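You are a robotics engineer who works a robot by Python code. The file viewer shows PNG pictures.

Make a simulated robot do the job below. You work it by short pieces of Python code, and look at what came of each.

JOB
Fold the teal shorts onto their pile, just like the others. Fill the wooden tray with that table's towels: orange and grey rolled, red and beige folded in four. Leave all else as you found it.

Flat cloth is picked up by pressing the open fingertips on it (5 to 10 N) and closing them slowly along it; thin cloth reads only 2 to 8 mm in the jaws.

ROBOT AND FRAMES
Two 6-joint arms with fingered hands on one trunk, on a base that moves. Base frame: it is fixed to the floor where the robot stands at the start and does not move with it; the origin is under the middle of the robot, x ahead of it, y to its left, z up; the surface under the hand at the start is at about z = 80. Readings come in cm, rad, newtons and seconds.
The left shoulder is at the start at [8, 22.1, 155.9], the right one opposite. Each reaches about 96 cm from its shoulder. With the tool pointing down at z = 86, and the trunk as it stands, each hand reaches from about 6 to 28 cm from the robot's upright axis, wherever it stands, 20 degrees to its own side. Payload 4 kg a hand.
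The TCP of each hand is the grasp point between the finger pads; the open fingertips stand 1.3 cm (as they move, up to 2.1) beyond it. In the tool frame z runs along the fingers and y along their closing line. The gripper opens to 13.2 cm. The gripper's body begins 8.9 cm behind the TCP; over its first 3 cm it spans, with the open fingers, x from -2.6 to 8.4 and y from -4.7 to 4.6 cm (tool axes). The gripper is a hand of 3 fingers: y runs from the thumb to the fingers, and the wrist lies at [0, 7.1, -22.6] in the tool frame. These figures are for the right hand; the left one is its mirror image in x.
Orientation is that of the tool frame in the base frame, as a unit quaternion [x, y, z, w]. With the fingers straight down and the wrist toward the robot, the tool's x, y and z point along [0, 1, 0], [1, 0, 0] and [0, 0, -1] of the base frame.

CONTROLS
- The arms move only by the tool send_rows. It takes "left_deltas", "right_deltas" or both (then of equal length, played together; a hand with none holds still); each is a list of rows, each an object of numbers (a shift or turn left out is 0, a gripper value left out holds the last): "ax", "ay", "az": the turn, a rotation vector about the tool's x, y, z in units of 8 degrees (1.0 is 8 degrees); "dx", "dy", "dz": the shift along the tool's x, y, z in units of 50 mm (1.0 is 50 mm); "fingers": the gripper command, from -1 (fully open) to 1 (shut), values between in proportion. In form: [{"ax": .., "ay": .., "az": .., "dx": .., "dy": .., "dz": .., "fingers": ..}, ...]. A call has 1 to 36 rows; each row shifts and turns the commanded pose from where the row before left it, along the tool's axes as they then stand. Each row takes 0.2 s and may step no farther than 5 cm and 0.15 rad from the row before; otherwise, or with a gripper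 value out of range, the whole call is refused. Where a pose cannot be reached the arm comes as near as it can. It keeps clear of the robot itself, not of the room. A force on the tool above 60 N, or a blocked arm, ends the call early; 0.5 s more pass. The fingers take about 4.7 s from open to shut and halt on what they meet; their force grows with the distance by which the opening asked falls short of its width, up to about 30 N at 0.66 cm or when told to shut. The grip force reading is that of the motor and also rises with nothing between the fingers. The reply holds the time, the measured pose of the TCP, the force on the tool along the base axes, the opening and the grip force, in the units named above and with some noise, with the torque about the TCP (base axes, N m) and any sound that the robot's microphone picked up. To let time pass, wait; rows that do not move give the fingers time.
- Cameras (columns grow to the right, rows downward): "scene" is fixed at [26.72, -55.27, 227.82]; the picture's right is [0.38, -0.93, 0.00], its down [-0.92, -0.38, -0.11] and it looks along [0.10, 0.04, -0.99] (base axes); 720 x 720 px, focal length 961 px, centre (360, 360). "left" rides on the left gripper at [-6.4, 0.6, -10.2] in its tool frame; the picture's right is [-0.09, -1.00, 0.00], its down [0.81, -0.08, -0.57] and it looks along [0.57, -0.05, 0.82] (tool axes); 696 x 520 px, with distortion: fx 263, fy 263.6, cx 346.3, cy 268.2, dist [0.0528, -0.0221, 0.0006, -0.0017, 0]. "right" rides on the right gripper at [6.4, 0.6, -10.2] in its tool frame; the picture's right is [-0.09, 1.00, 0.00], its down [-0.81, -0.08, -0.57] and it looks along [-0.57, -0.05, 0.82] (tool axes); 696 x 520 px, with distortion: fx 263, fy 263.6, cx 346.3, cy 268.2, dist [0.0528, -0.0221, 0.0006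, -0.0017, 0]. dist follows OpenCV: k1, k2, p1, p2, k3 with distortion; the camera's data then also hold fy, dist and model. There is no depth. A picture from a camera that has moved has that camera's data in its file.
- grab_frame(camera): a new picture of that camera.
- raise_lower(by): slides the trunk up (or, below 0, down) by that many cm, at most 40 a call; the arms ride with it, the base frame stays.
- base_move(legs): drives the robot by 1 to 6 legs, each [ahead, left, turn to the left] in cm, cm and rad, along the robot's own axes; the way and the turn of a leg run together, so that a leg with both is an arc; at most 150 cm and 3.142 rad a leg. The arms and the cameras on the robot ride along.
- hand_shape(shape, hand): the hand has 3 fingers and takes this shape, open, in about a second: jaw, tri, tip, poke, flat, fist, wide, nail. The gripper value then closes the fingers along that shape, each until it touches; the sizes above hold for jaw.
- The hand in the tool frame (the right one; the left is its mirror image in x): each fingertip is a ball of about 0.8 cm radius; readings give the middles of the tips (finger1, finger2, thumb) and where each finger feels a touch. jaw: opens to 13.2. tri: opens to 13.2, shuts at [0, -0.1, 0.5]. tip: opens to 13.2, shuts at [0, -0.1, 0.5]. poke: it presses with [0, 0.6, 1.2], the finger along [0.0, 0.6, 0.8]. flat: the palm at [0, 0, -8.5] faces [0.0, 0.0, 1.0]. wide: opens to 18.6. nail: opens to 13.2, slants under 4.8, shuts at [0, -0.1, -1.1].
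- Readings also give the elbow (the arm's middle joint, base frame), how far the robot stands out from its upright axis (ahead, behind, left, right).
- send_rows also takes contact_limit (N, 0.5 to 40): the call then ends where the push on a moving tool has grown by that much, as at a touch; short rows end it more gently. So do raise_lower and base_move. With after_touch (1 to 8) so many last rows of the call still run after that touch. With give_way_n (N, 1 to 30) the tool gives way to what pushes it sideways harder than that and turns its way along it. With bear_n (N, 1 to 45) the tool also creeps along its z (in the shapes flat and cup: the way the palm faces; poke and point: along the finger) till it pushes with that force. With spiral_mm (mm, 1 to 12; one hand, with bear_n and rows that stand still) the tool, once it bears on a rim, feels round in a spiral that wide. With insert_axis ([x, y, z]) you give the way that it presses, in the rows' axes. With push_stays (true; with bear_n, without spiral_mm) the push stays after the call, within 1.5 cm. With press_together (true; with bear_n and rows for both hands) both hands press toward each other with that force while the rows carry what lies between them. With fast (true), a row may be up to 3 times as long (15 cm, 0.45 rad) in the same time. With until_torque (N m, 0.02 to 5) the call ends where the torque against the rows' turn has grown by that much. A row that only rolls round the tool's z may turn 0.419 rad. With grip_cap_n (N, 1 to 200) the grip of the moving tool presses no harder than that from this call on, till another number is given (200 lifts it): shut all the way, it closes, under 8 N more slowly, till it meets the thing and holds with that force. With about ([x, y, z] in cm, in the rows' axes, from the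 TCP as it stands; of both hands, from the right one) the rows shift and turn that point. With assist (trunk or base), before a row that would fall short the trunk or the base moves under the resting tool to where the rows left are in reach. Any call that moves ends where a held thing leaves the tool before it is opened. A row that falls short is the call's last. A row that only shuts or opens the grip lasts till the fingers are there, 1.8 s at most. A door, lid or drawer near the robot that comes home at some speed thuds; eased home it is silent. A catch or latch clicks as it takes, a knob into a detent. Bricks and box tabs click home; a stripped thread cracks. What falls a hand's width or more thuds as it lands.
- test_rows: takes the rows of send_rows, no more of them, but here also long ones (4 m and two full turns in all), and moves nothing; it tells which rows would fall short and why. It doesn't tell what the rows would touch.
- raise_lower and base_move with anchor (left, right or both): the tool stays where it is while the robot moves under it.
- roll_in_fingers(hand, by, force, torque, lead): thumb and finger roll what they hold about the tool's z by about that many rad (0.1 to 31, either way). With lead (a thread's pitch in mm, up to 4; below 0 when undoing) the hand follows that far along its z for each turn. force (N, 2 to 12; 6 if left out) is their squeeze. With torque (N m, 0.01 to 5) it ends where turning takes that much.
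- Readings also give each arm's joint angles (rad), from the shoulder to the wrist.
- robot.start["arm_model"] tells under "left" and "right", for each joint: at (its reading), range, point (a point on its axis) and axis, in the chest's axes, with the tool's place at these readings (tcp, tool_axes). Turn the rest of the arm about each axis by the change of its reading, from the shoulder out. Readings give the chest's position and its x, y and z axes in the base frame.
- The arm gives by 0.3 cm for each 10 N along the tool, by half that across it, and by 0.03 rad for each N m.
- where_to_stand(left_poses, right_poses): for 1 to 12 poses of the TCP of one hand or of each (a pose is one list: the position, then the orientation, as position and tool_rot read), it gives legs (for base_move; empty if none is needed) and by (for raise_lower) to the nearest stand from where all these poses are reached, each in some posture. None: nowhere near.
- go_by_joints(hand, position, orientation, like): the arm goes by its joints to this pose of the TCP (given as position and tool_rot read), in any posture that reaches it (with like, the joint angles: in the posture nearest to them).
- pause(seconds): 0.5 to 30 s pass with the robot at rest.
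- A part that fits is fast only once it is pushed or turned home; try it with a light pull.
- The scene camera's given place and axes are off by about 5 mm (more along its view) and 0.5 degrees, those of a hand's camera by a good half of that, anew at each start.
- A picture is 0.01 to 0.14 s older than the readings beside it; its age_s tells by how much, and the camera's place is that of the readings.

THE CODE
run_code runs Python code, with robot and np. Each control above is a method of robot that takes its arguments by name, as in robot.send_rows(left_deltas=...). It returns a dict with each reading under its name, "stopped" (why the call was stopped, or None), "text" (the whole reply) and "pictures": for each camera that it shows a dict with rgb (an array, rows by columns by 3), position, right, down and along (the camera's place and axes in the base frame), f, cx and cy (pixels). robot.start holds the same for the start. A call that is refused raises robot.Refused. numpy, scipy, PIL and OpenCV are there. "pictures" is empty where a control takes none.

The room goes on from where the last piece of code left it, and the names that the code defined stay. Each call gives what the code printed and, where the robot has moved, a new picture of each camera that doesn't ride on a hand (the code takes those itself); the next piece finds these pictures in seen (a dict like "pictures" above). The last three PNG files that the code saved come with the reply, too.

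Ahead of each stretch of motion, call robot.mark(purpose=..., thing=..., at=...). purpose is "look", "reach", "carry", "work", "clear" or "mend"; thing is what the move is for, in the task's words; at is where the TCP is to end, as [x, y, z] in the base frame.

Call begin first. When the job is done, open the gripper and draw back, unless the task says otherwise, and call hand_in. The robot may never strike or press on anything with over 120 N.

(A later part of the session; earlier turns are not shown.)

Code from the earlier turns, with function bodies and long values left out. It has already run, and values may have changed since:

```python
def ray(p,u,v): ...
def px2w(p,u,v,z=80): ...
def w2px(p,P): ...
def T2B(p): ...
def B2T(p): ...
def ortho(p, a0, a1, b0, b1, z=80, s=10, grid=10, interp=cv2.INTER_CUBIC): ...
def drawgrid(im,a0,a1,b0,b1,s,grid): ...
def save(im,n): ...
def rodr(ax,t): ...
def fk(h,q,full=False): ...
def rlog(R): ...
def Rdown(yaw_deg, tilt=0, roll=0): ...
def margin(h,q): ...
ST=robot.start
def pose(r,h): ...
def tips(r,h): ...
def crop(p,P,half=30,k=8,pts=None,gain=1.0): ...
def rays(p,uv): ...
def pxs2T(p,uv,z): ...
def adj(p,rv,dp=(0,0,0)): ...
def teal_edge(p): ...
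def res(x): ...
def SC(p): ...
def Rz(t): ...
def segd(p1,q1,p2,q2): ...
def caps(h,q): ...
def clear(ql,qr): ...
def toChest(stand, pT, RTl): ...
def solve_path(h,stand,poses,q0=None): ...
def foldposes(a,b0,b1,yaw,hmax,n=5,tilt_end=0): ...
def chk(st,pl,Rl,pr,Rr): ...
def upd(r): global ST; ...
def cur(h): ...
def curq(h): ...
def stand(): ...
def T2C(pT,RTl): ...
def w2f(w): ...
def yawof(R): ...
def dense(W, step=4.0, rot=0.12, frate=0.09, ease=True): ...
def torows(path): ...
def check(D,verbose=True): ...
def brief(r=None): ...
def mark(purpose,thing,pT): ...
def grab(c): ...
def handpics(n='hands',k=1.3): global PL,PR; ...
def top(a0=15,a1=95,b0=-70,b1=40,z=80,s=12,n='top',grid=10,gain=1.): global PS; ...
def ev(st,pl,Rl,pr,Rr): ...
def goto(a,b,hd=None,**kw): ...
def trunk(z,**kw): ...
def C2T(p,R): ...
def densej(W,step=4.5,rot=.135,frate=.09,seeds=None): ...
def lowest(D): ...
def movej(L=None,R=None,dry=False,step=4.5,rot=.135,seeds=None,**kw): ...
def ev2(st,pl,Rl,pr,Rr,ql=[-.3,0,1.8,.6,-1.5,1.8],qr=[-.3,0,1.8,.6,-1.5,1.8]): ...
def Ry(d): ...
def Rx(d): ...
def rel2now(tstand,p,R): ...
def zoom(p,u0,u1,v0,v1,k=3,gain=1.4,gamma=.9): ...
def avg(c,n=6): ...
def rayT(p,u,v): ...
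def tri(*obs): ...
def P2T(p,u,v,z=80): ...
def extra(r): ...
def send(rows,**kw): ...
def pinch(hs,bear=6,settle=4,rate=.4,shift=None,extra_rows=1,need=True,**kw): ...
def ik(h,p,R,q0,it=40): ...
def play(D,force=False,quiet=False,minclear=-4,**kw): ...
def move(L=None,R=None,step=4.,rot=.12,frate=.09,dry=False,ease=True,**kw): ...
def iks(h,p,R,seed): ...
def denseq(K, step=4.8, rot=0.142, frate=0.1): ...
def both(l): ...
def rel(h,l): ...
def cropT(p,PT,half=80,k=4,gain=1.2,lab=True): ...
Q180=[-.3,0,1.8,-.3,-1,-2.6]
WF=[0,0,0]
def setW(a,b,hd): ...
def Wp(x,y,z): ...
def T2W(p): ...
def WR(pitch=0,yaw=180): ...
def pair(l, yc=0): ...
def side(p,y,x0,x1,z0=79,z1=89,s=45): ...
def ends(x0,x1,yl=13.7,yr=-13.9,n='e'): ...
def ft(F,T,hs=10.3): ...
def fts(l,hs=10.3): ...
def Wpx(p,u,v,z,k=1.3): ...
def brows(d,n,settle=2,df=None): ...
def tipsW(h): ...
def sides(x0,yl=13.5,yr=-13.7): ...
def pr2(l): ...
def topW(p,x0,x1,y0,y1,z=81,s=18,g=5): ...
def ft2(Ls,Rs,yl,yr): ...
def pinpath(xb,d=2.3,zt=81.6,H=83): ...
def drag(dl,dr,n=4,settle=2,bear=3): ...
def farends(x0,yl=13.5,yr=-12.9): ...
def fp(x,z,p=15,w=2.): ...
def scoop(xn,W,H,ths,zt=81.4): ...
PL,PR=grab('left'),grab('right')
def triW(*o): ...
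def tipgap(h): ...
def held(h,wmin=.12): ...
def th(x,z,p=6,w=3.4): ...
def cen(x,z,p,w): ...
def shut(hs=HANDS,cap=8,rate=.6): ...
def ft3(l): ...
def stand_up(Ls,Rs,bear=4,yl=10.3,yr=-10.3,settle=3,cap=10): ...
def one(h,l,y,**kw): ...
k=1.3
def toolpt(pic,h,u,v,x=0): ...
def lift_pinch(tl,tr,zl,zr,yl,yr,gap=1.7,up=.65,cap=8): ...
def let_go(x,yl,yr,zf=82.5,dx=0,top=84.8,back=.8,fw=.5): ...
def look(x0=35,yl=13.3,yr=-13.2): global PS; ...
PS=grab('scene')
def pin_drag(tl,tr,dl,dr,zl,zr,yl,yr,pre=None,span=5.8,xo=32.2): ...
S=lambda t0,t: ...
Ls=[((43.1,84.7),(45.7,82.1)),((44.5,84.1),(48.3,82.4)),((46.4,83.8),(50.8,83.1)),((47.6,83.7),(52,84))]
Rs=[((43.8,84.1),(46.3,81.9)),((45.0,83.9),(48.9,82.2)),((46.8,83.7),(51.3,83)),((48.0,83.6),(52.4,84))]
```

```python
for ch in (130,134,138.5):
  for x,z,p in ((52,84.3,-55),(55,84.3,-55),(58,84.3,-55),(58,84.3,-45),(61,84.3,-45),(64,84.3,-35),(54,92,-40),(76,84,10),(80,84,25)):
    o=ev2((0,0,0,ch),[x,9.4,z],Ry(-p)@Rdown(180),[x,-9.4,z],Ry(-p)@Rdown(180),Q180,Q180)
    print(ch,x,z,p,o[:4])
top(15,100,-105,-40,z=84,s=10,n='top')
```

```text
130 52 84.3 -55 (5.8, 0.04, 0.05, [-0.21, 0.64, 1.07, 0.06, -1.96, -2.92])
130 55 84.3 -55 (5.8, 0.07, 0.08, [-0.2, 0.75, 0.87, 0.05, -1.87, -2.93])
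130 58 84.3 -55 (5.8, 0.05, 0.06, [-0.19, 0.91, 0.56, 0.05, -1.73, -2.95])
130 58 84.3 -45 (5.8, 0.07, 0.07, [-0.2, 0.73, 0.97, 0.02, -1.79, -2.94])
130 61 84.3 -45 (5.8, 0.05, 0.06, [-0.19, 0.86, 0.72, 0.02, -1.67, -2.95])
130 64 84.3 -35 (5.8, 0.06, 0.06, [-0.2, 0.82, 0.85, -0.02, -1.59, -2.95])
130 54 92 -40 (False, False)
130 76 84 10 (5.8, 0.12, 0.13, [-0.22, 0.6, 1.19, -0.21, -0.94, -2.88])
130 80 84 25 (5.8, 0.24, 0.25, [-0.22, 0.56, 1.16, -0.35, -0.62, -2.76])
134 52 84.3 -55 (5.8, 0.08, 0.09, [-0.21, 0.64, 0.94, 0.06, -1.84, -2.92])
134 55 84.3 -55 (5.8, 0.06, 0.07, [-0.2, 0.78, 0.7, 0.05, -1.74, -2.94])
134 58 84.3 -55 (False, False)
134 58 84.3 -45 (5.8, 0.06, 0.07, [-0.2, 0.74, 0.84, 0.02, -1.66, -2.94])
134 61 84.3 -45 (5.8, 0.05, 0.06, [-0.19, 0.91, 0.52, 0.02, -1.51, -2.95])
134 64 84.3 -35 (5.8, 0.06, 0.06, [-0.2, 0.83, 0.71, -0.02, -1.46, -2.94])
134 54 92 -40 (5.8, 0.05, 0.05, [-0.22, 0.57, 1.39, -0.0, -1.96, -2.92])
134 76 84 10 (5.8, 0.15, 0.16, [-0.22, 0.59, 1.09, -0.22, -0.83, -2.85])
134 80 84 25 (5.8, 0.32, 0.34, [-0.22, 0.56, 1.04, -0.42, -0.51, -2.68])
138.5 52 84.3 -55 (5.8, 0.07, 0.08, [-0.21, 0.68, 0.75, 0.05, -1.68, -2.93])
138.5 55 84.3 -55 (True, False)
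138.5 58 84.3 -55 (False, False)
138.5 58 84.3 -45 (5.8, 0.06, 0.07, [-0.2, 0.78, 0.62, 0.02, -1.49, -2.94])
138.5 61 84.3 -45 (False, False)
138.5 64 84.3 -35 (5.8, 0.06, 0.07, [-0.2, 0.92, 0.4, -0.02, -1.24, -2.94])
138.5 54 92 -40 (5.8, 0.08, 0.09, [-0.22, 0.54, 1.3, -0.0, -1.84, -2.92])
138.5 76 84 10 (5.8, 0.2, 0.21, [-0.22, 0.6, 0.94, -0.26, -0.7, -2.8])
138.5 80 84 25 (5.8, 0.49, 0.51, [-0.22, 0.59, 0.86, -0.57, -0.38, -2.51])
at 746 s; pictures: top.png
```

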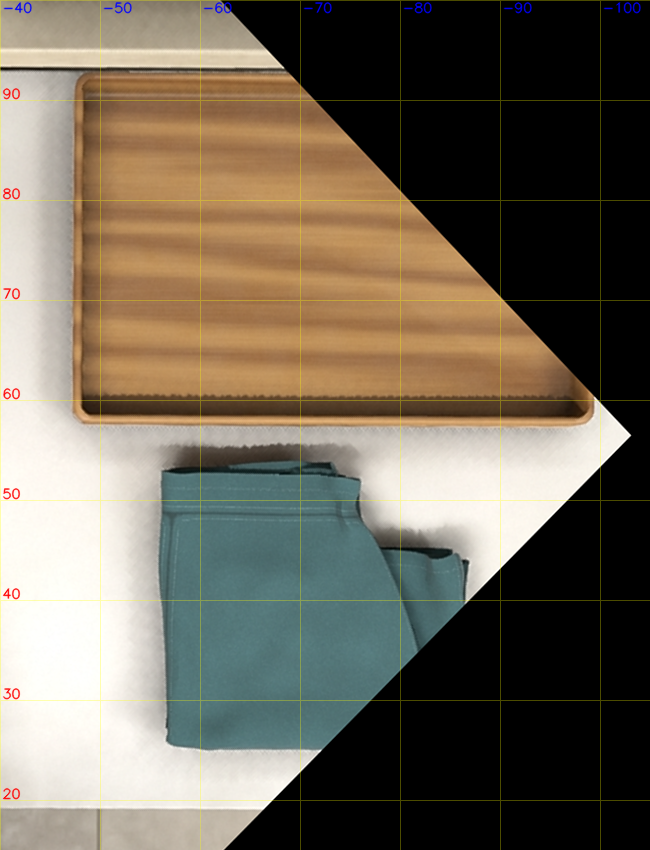

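```python
mark('work','orange towel',Wp(36.5,-9.6,80.8))
Ls=[((46.5,85.0),(51.5,85.8)),((44.4,84.6),(50.2,85.4)),((44.0,83.2),(50.1,82.3)),((42,82.6),(48.6,82.15))]
Rs=[((46.5,85.2),(51.5,85.8)),((43.8,84.6),(50.0,85.4)),((43.2,83.2),(49.9,82.3)),((41.5,82.6),(48.4,82.15))]
T=lambda t:[((32.3,81.5),(t,82.15)),((32.2,79.3),(t,82.15)),((34.6,78.7),(t,82.15))]
move(**ft2(Ls+T(38.3),Rs+T(38.7),9.0,-9.5),step=2,quiet=True)
print(tipsW('left'),tipsW('right'),ST['left_wrist_force'],ST['right_wrist_force'])
look(31); save(topW(PS,30,54,-17,17,81.5,24,2),'top')
```

```text
[[34.7 10.2 78.6]
 [34.8  7.9 78.6]
 [38.4  9.1 82.3]] [[ 34.8 -10.7  78.6]
 [ 35.   -8.3  78.9]
 [ 38.4  -9.6  81.9]] [-0.4, 0.8, -2.1] [-2.1, 2.4, 4.3]
at 751 s; pictures: scene, e.png, t.png, top.png
```

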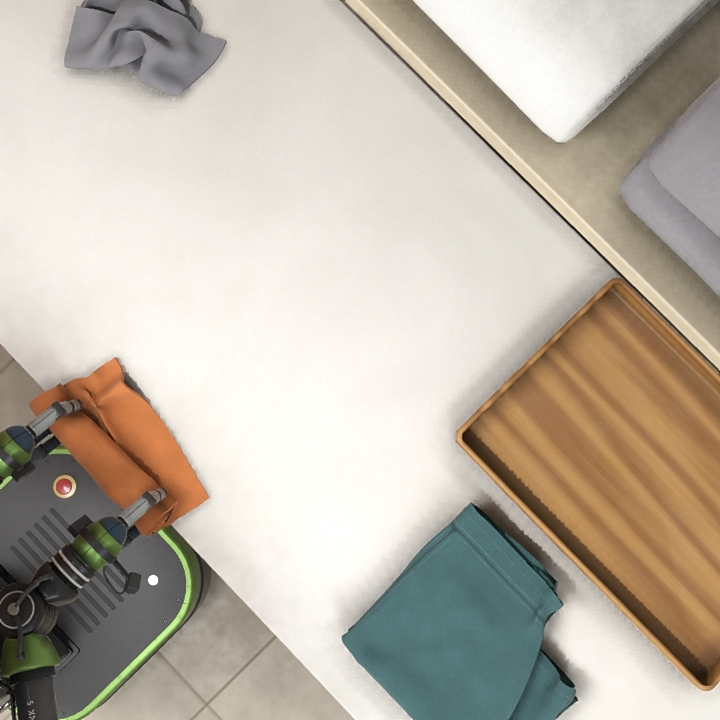

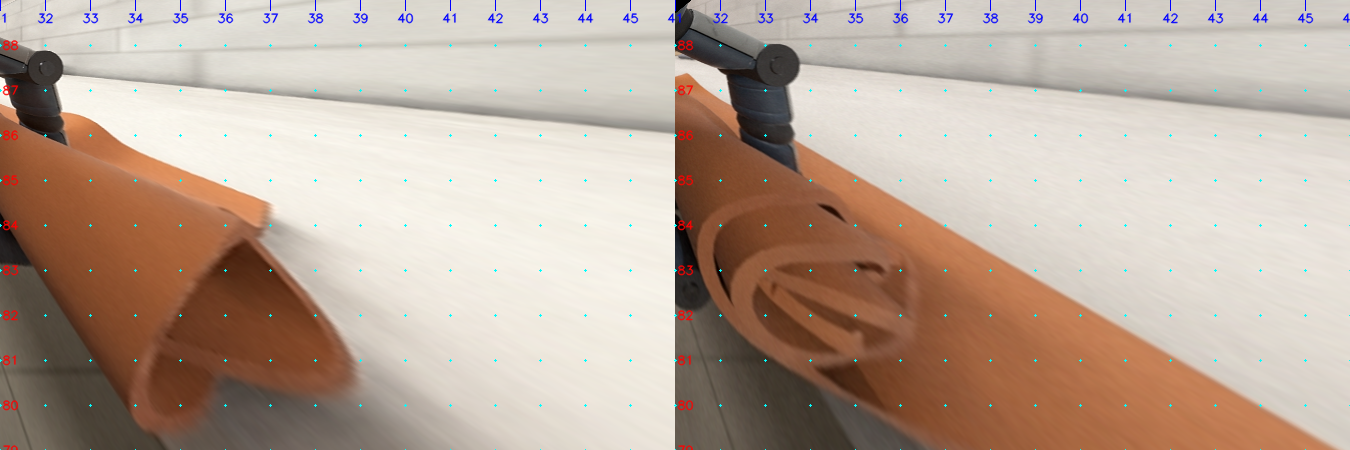

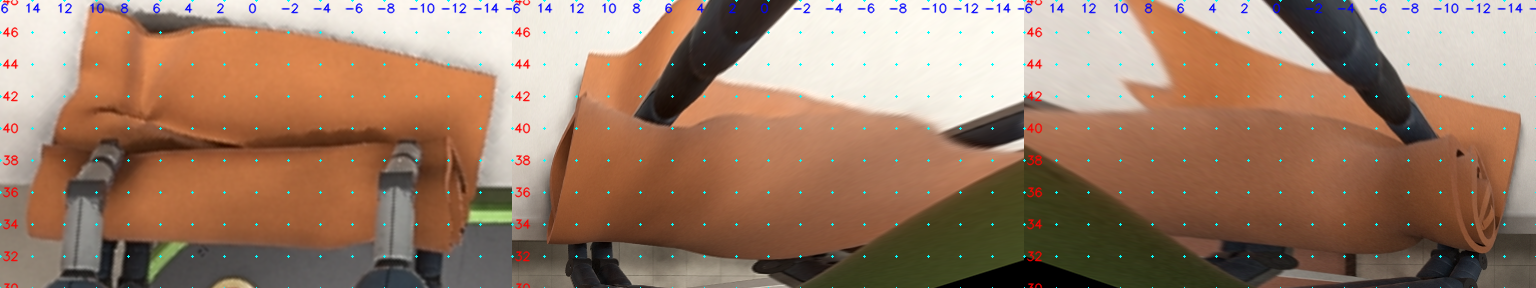

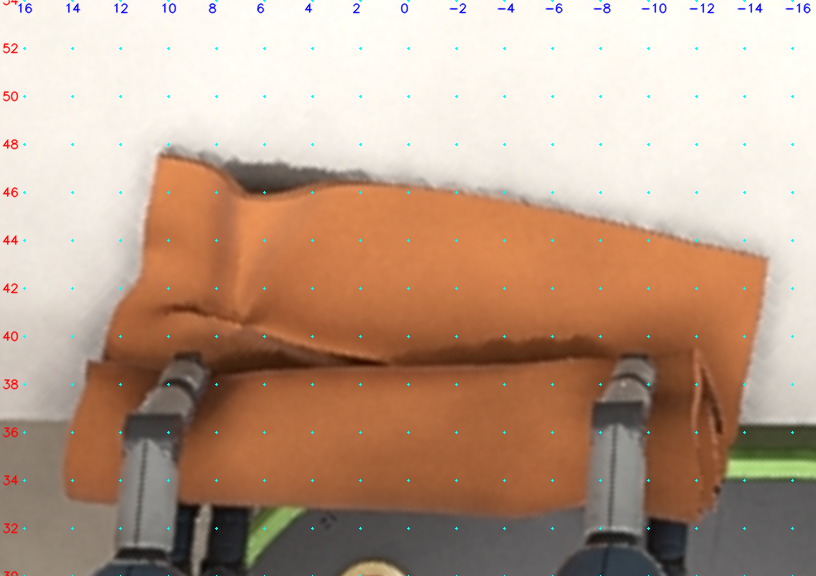

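```python
mark('work','orange towel',Wp(42,-9.6,84))
S=lambda t:[((33.4,79.0),(t,82.15)),((34.0,80.5),(t,82.15)),((34.9,81.8),(t,82.15)),((t-2.5,82.9),(t,82.15))]
move(**ft2(S(38.3),S(38.4),9.0,-9.4),step=1.2,quiet=True,frate=.07,grip_cap_n=8)
shut(cap=8); held('left'); held('right'); handpics('h0')
move(**pr2([(38.3,38.3,83.9,-36,9.02,-9.42),(39.8,39.8,84.1,-48,9.05,-9.45),(41.6,41.6,83.9,-59,9.05,-9.45)]),step=1.5,quiet=True)
print(tipsW('left'),tipsW('right')); look(33)
```

```text
L [19.6 -4.6 83. ] yaw -180 z [-0.29 -0.   -0.96] w 1.72 g 7.7 F [ 0.8 -0.3  0.3] tipz [82.9 83.  82.3]
R [ 19.7 -22.9  82.9] yaw -180 z [-0.28  0.   -0.96] w 1.95 g 7.4 F [-0.1  0.1  0.2] tipz [82.9 82.8 82.3]
t 755.8 stand [-17.6 -14.4   0.1 138.5] stopped: None
[3.09, 2.97]
[[40.2 10.3 85. ]
 [40.3  7.9 85.1]
 [42.1  9.  82.5]] [[ 40.4 -10.6  85. ]
 [ 40.3  -8.3  84.9]
 [ 42.   -9.4  82.6]]
at 758 s; pictures: scene, h.png, e.png, t.png
```

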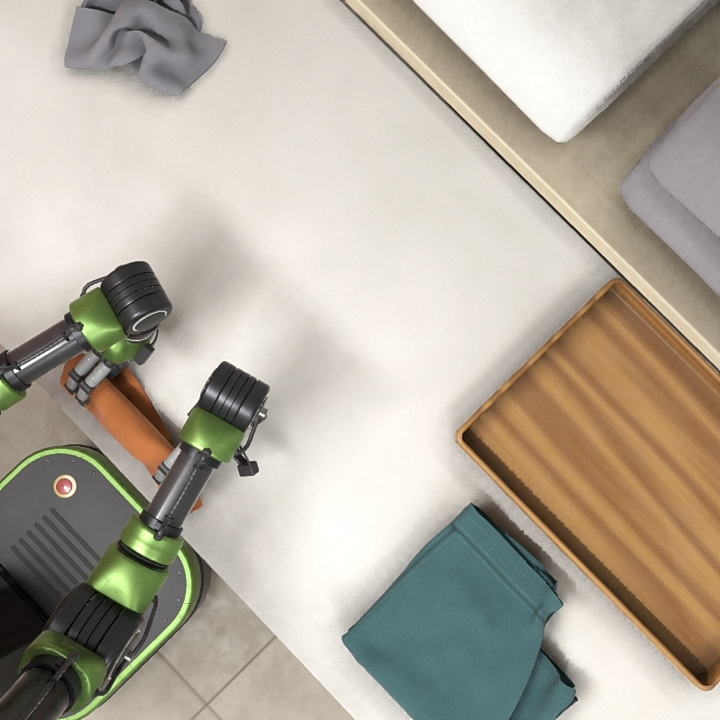

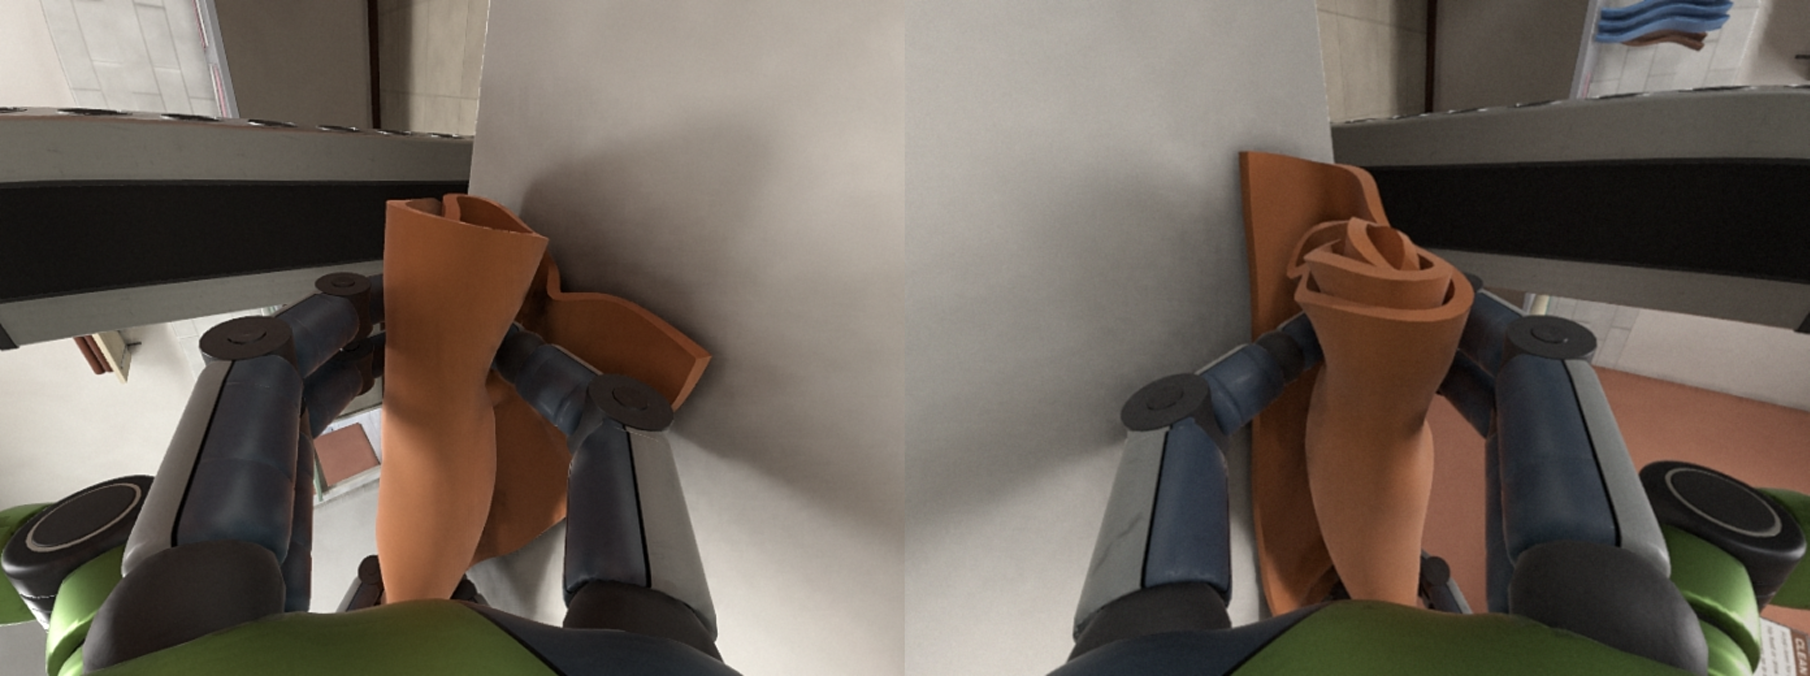

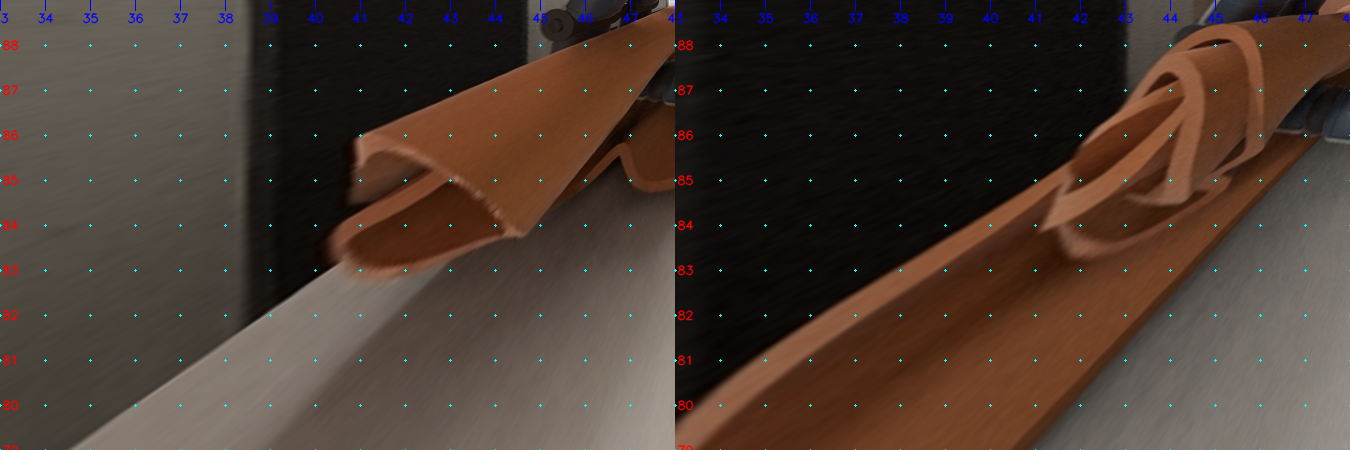

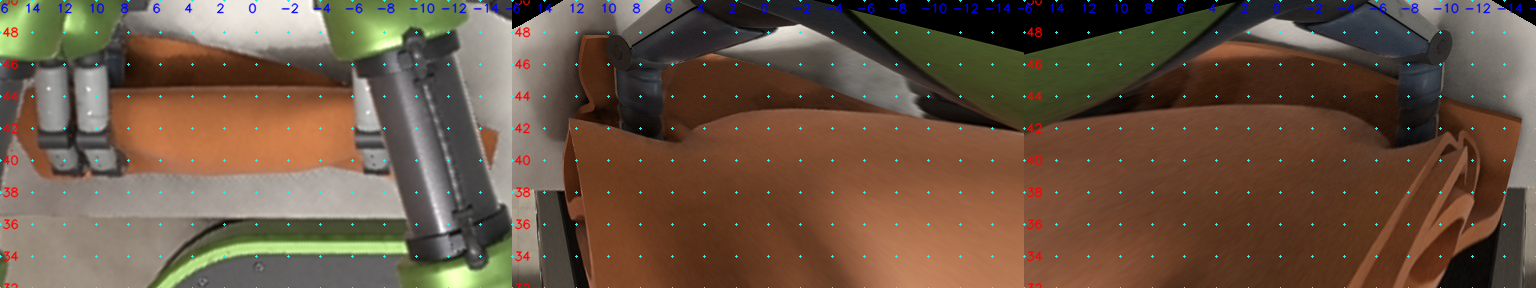

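```python
mark('carry','orange towel',[66,-73.3,98])
move(**pr2([(44,44,87,-52,9.05,-9.45),(52,52,91,-42,9.05,-9.45)]),step=3)
trunk(145.5)
print(tipgap('left'),tipgap('right')); handpics('h')
```

```text
7 rows {'left': 'err 0.00@0 marg 0.07 jump 0.07 zlink 102 q [-0.22, 0.49, 1.34, 0.01, -1.87, -2.92]', 'right': 'err 0.00@0 marg 0.08 jump 0.07 zlink 102 q [-0.25, 0.5, 1.32, 0.01, -1.86, -2.89]'} clear 5.4@0
L [34.5 -4.5 91. ] yaw -180 z [-0.67  0.   -0.74] w 1.68 g 7.9 F [ 0.4 -0.8  0.4] tipz [91.6 91.7 89.8]
R [ 34.4 -23.   91. ] yaw 180 z [-0.67 -0.   -0.74] w 1.72 g 7.7 F [ 0.8 -1.4 -0.6] tipz [91.7 91.7 90. ]
t 760.1 stand [-17.6 -14.4   0.1 138.5] stopped: None
L [34.5 -4.5 97.9] yaw -180 z [-0.67  0.   -0.74] w 1.68 g 8.2 F [ 0.7 -0.4 -0.1] tipz [98.5 98.6 96.7]
R [ 34.5 -23.   98. ] yaw -180 z [-0.67 -0.   -0.74] w 1.72 g 7.8 F [ 1.1 -1.8 -0.6] tipz [98.7 98.6 96.9]
t 761.7 stand [-17.6 -14.4   0.1 145.5] stopped: None
2.96 2.805
at 762 s; pictures: scene, h.png
```

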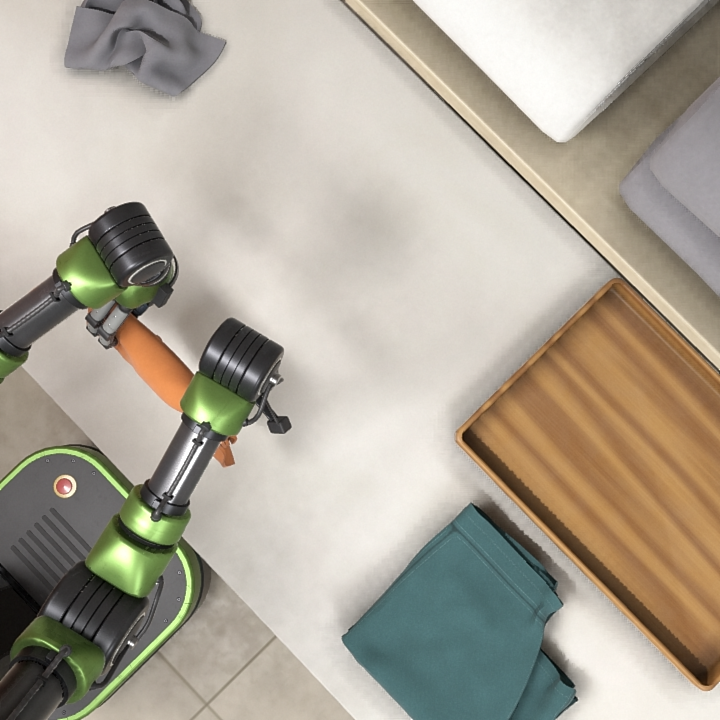

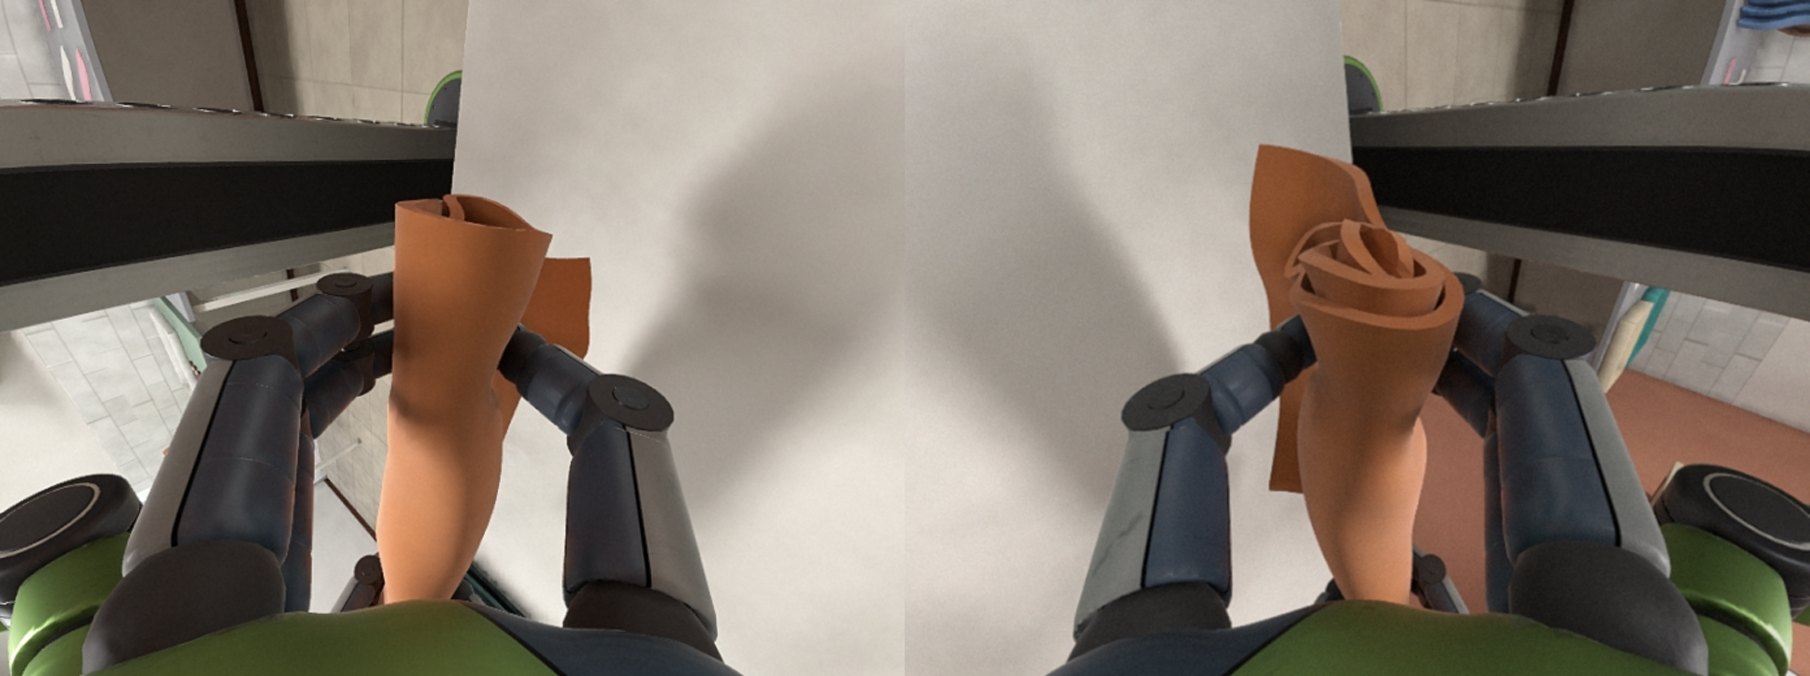

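```python
mark('carry','orange towel',[63,-73.3,98])
goto(11,-64.3,0)
s=stand(); setW(s[0],s[1],0.); print(WF,T2W(cur('left')[0]),T2W(cur('right')[0]))
handpics('h'); top(40,100,-100,-35,z=84,s=12,n='top',grid=5)
```

```text
L [ 62.9 -55.4  97.9] yaw -180 z [-0.67  0.01 -0.74] w 1.68 g 8.2 F [ 0.6 -0.3  0.9] tipz [98.6 98.6 96.7]
R [ 62.7 -73.8  98. ] yaw 180 z [-0.67  0.   -0.74] w 1.72 g 8.1 F [ 0.9 -1.9  0. ] tipz [98.7 98.7 97. ]
t 765.6 stand [ 10.8 -65.1  -0.3 145.5] stopped: None
[np.float64(10.845737194151857), np.float64(-65.09427459243547), 0.0] [52.01197761  9.72998384 97.91      ] [51.90369709 -8.70853766 97.98      ]
at 766 s; pictures: scene, h.png, top.png
```

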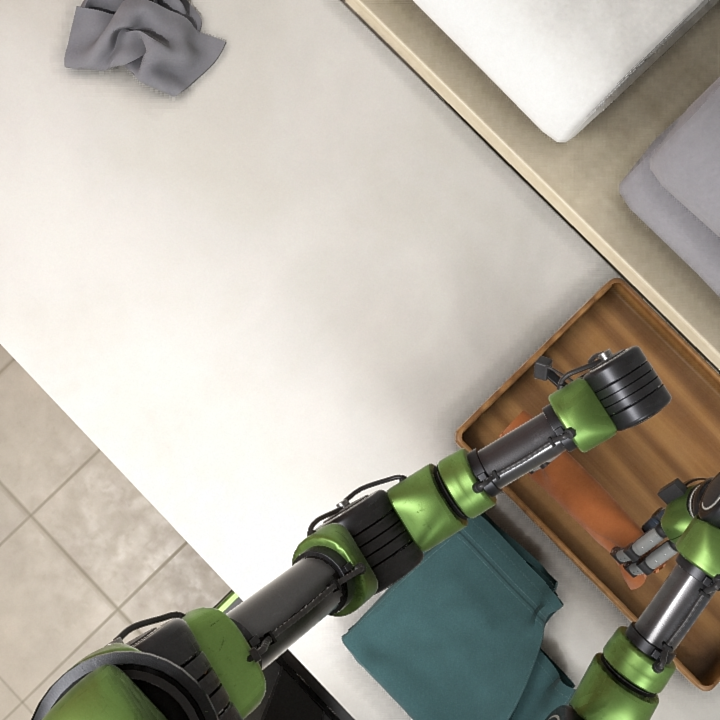

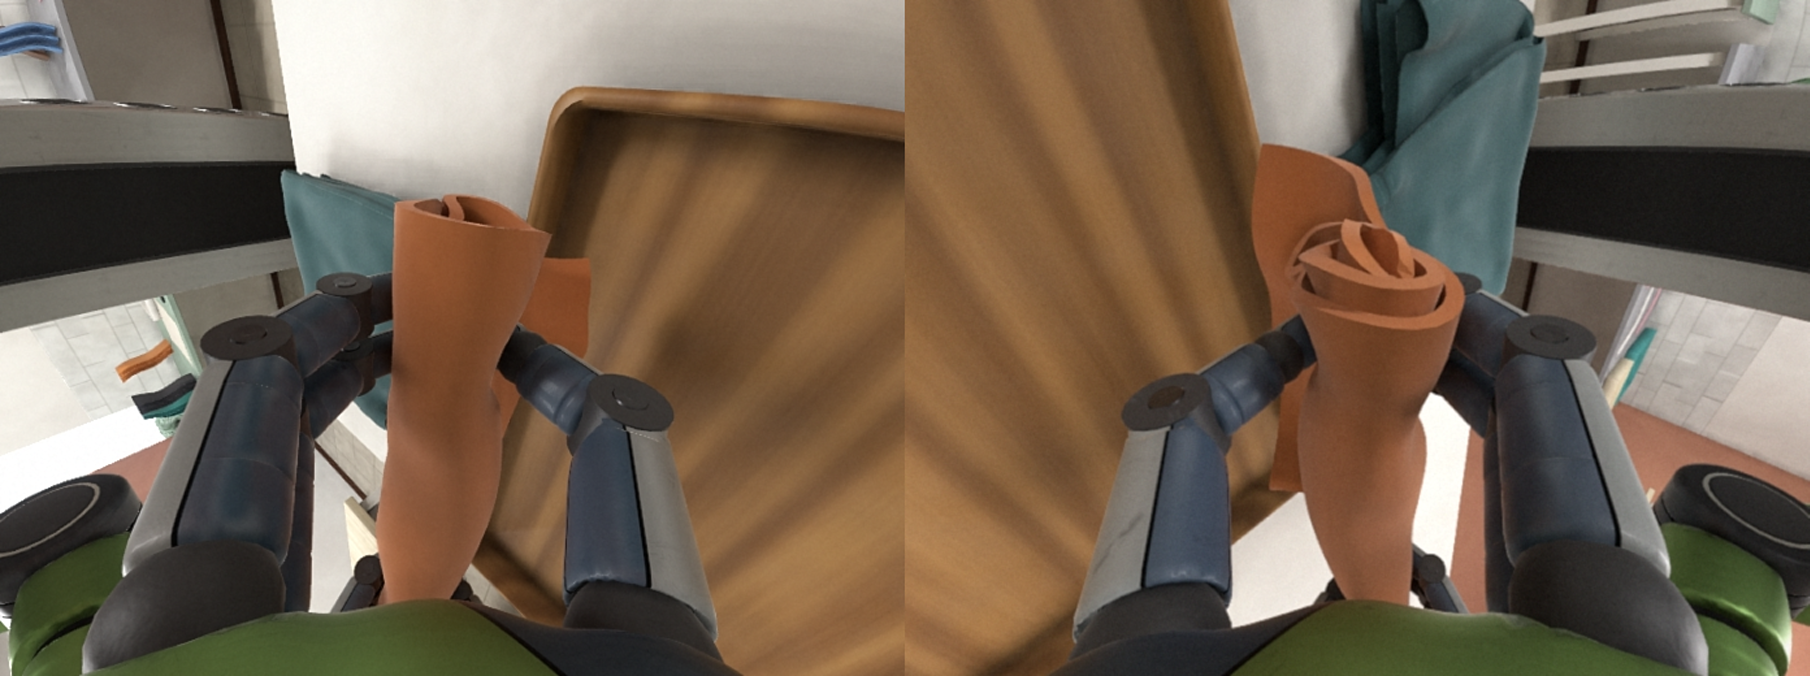

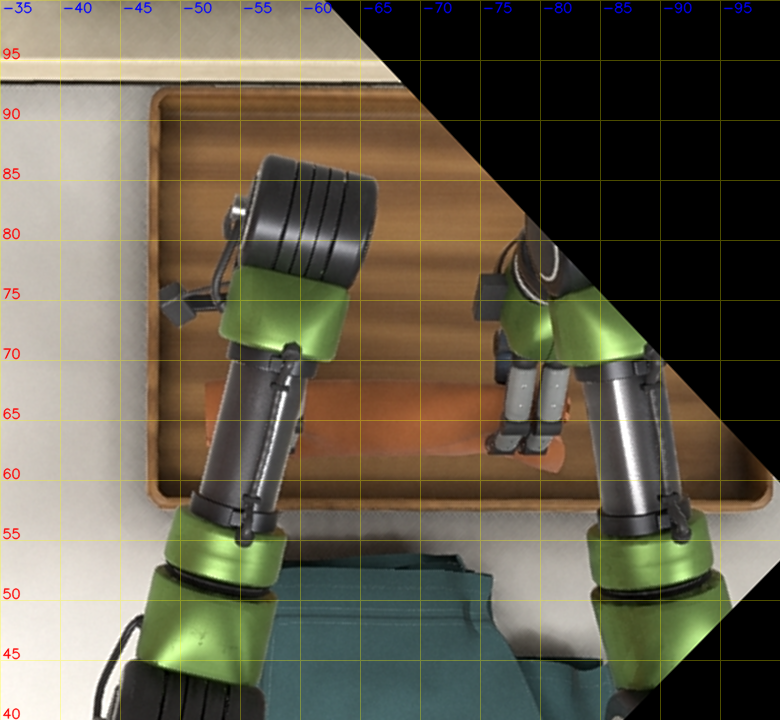

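```python
ims=[]
for z in (84,81):
    ims.append(np.hstack([topW(PL,43,60,2,22,z,22,2),topW(PS,43,60,2,22,z,22,2),topW(PR,43,60,-30,-10,z,22,2)]))
save(np.vstack(ims),'t')
print(triW((PS,457,437),(PL,566/k,91/k)))
save(np.hstack([zoom(PL,400,500,50,150,7),zoom(PS,440,510,400,470,10)]),'z')
```

```text
(array([47.4, 17.2, 84.7]), [0.13, 0.13])
at 766 s; pictures: t.png, z.png
```

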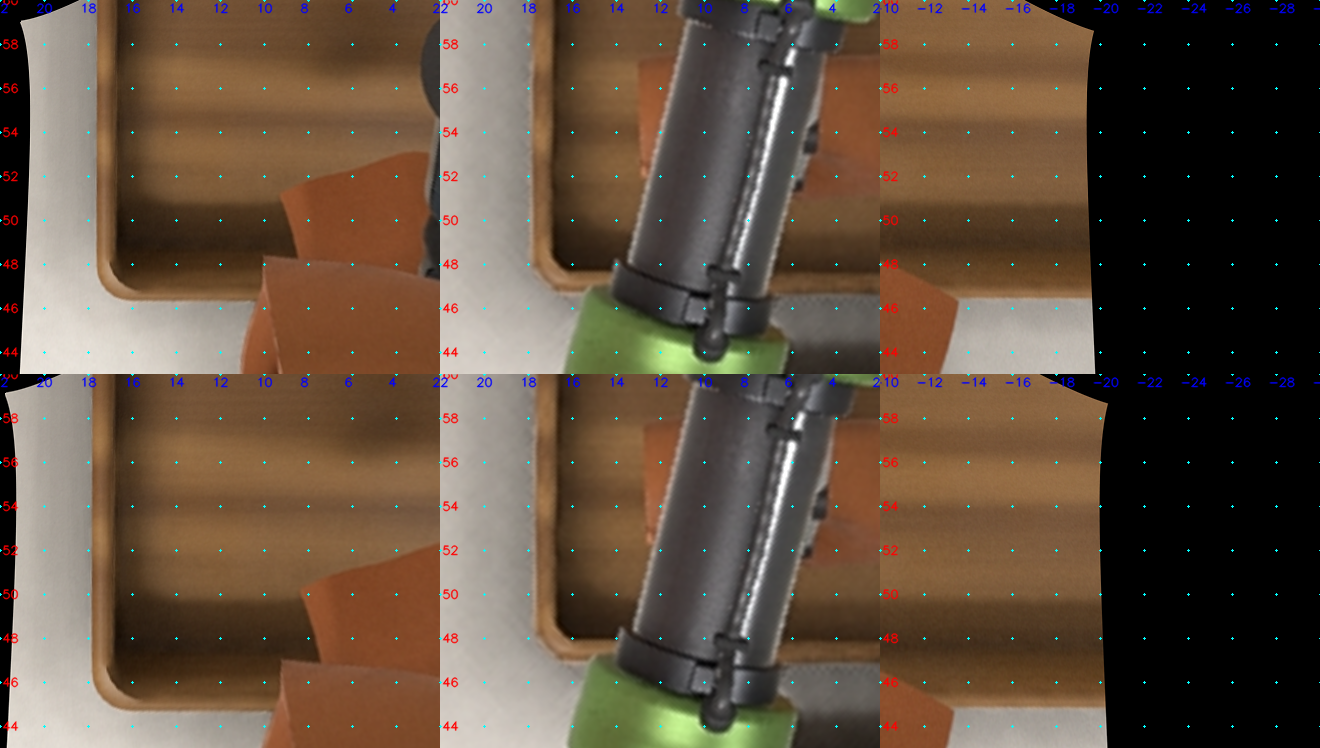

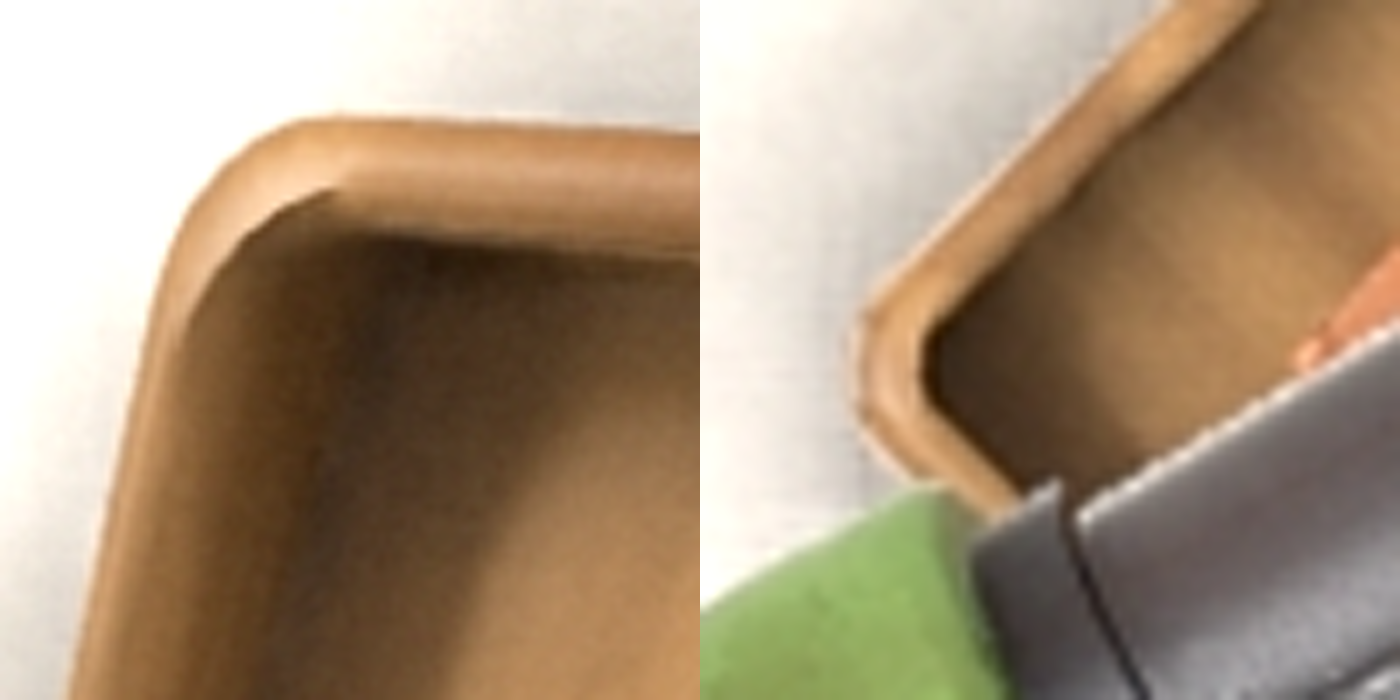

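```python
mark('carry','orange towel',Wp(50.6,-8.7,84.8))
move(**pr2([(58,58,97.5,-42,9.75,-8.75)]),step=3,quiet=True)
trunk(136.5)
move(**pr2([(55.5,55.5,86.8,-47,9.75,-8.75),(52.5,52.5,85.5,-55,9.75,-8.75)]),step=1.5)
print(tipsW('left'),tipsW('right')); handpics('h')
```

```text
L [ 68.8 -55.3  88.6] yaw 180 z [-0.67  0.   -0.74] w 1.68 g 8.1 F [ 0.9 -0.6  0.8] tipz [89.3 89.4 87.5]
R [ 68.8 -73.8  88.6] yaw 180 z [-0.67  0.   -0.74] w 1.72 g 8.0 F [ 1.1 -1.6  0. ] tipz [89.3 89.3 87.6]
t 769.0 stand [ 10.8 -65.1  -0.3 136.5] stopped: None
7 rows {'left': 'err 0.01@0 marg 0.06 jump 0.04 zlink 105 q [-0.2, 0.66, 0.88, 0.05, -1.79, -2.93]', 'right': 'err 0.01@0 marg 0.08 jump 0.04 zlink 105 q [-0.23, 0.68, 0.84, 0.06, -1.78, -2.92]'} clear 5.4@0
L [ 63.4 -55.3  85.4] yaw 180 z [-0.82 -0.   -0.58] w 1.68 g 8.0 F [ 1.1 -1.3  0.9] tipz [86.4 86.5 84.1]
R [ 63.2 -73.9  85.5] yaw -180 z [-0.82 -0.   -0.57] w 1.44 g 8.5 F [ 1.4 -1.8 -0.3] tipz [86.4 86.3 84.3]
t 771.8 stand [ 10.8 -65.1  -0.3 136.5] stopped: None
[[51.2 11.  86.4]
 [51.2  8.5 86.5]
 [53.2  9.7 84.1]] [[ 51.2 -10.   86.4]
 [ 51.2  -7.7  86.3]
 [ 53.   -8.8  84.3]]
at 772 s; pictures: scene, h.png
```

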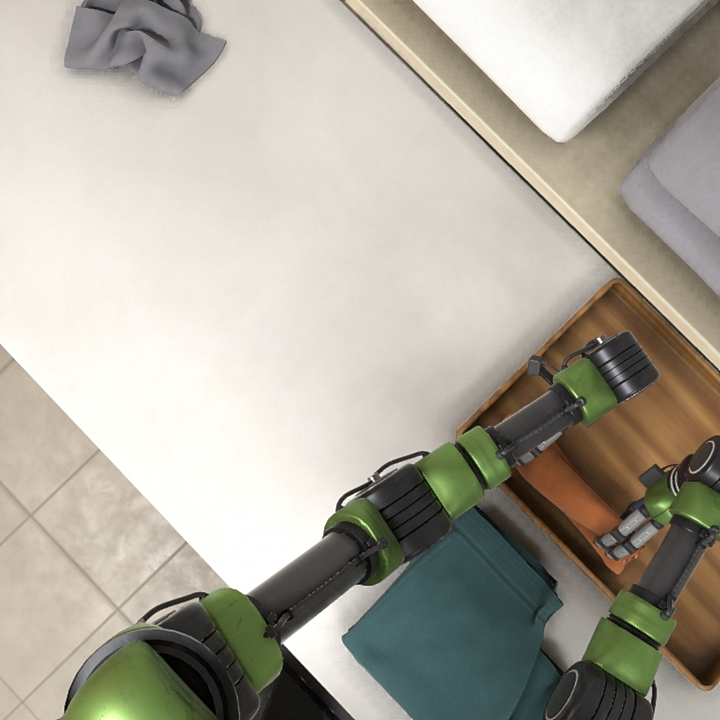

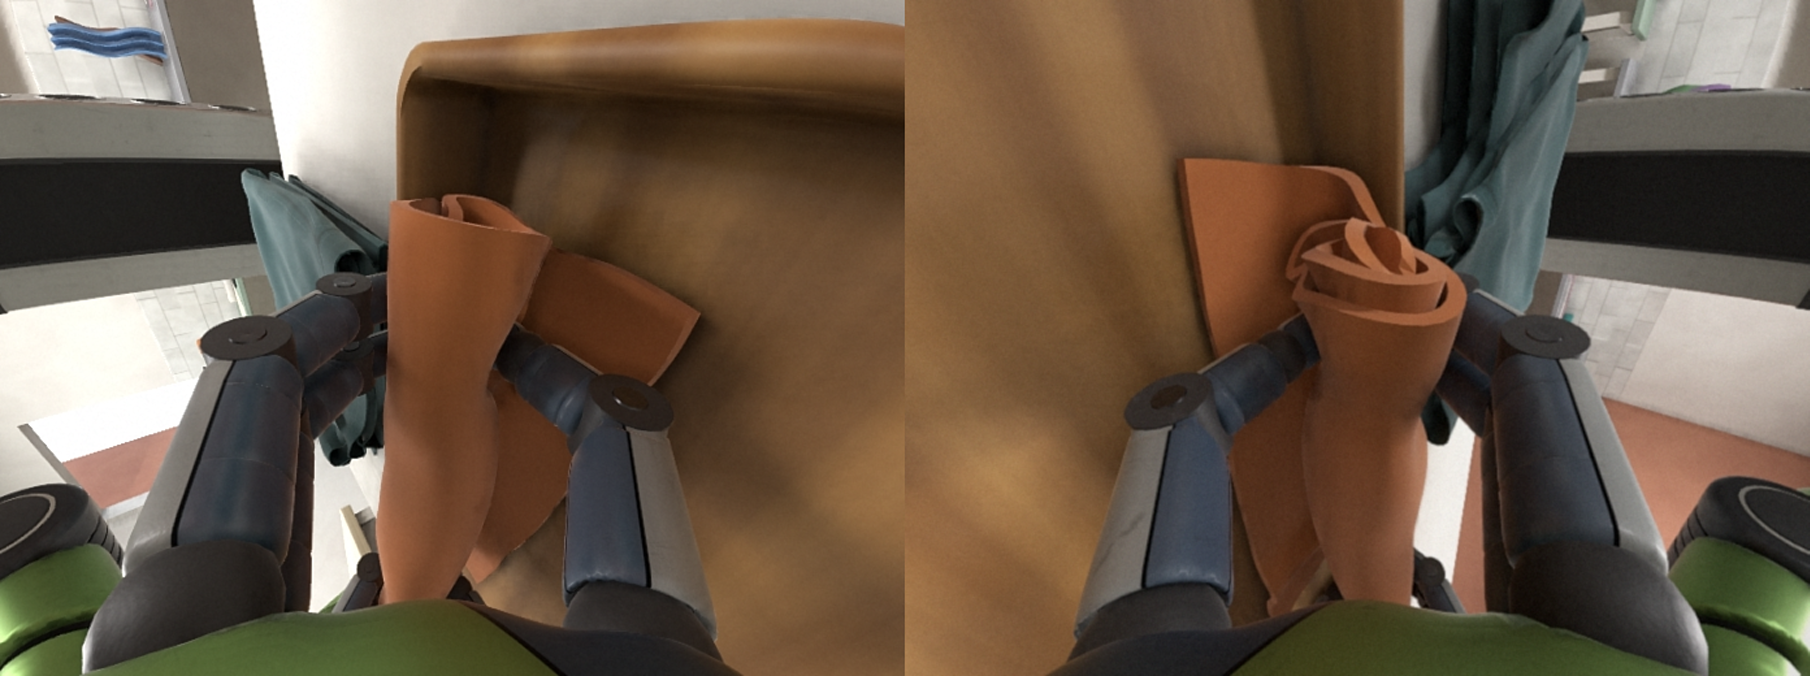

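```python
mark('carry','orange towel',Wp(50.7,-8.75,84.1))
move(**pr2([(51.2,51.2,84.9,-57,9.75,-8.75),(50.7,50.7,84.0,-55,9.75,-8.75)]),step=.8,contact_limit=4)
print(tipsW('left'),tipsW('right')); handpics('h'); PS=grab('scene'); save(np.hstack([topW(p,44,62,-16,18,83,15,2) for p in (PS,PL,PR)]),'t')
```

```text
6 rows {'left': 'err 0.01@5 marg 0.07 jump 0.02 zlink 103 q [-0.21, 0.6, 0.94, 0.05, -1.79, -2.92]', 'right': 'err 0.01@0 marg 0.09 jump 0.03 zlink 103 q [-0.23, 0.62, 0.91, 0.06, -1.78, -2.91]'} clear 5.5@6
L [ 61.5 -55.3  84. ] yaw -180 z [-0.82 -0.   -0.57] w 1.68 g 7.9 F [ 1.1 -0.5  1.2] tipz [85.  85.  82.6]
R [ 61.5 -73.8  84. ] yaw -180 z [-0.82 -0.   -0.57] w 1.44 g 8.4 F [ 1.2 -2.2 -0.2] tipz [84.9 84.8 82.8]
t 773.5 stand [ 10.8 -65.1  -0.3 136.5] stopped: None
[[49.4 11.  85. ]
 [49.3  8.5 85. ]
 [51.3  9.7 82.6]] [[49.5 -9.9 84.9]
 [49.4 -7.6 84.8]
 [51.3 -8.7 82.8]]
at 774 s; pictures: scene, h.png, t.png
```

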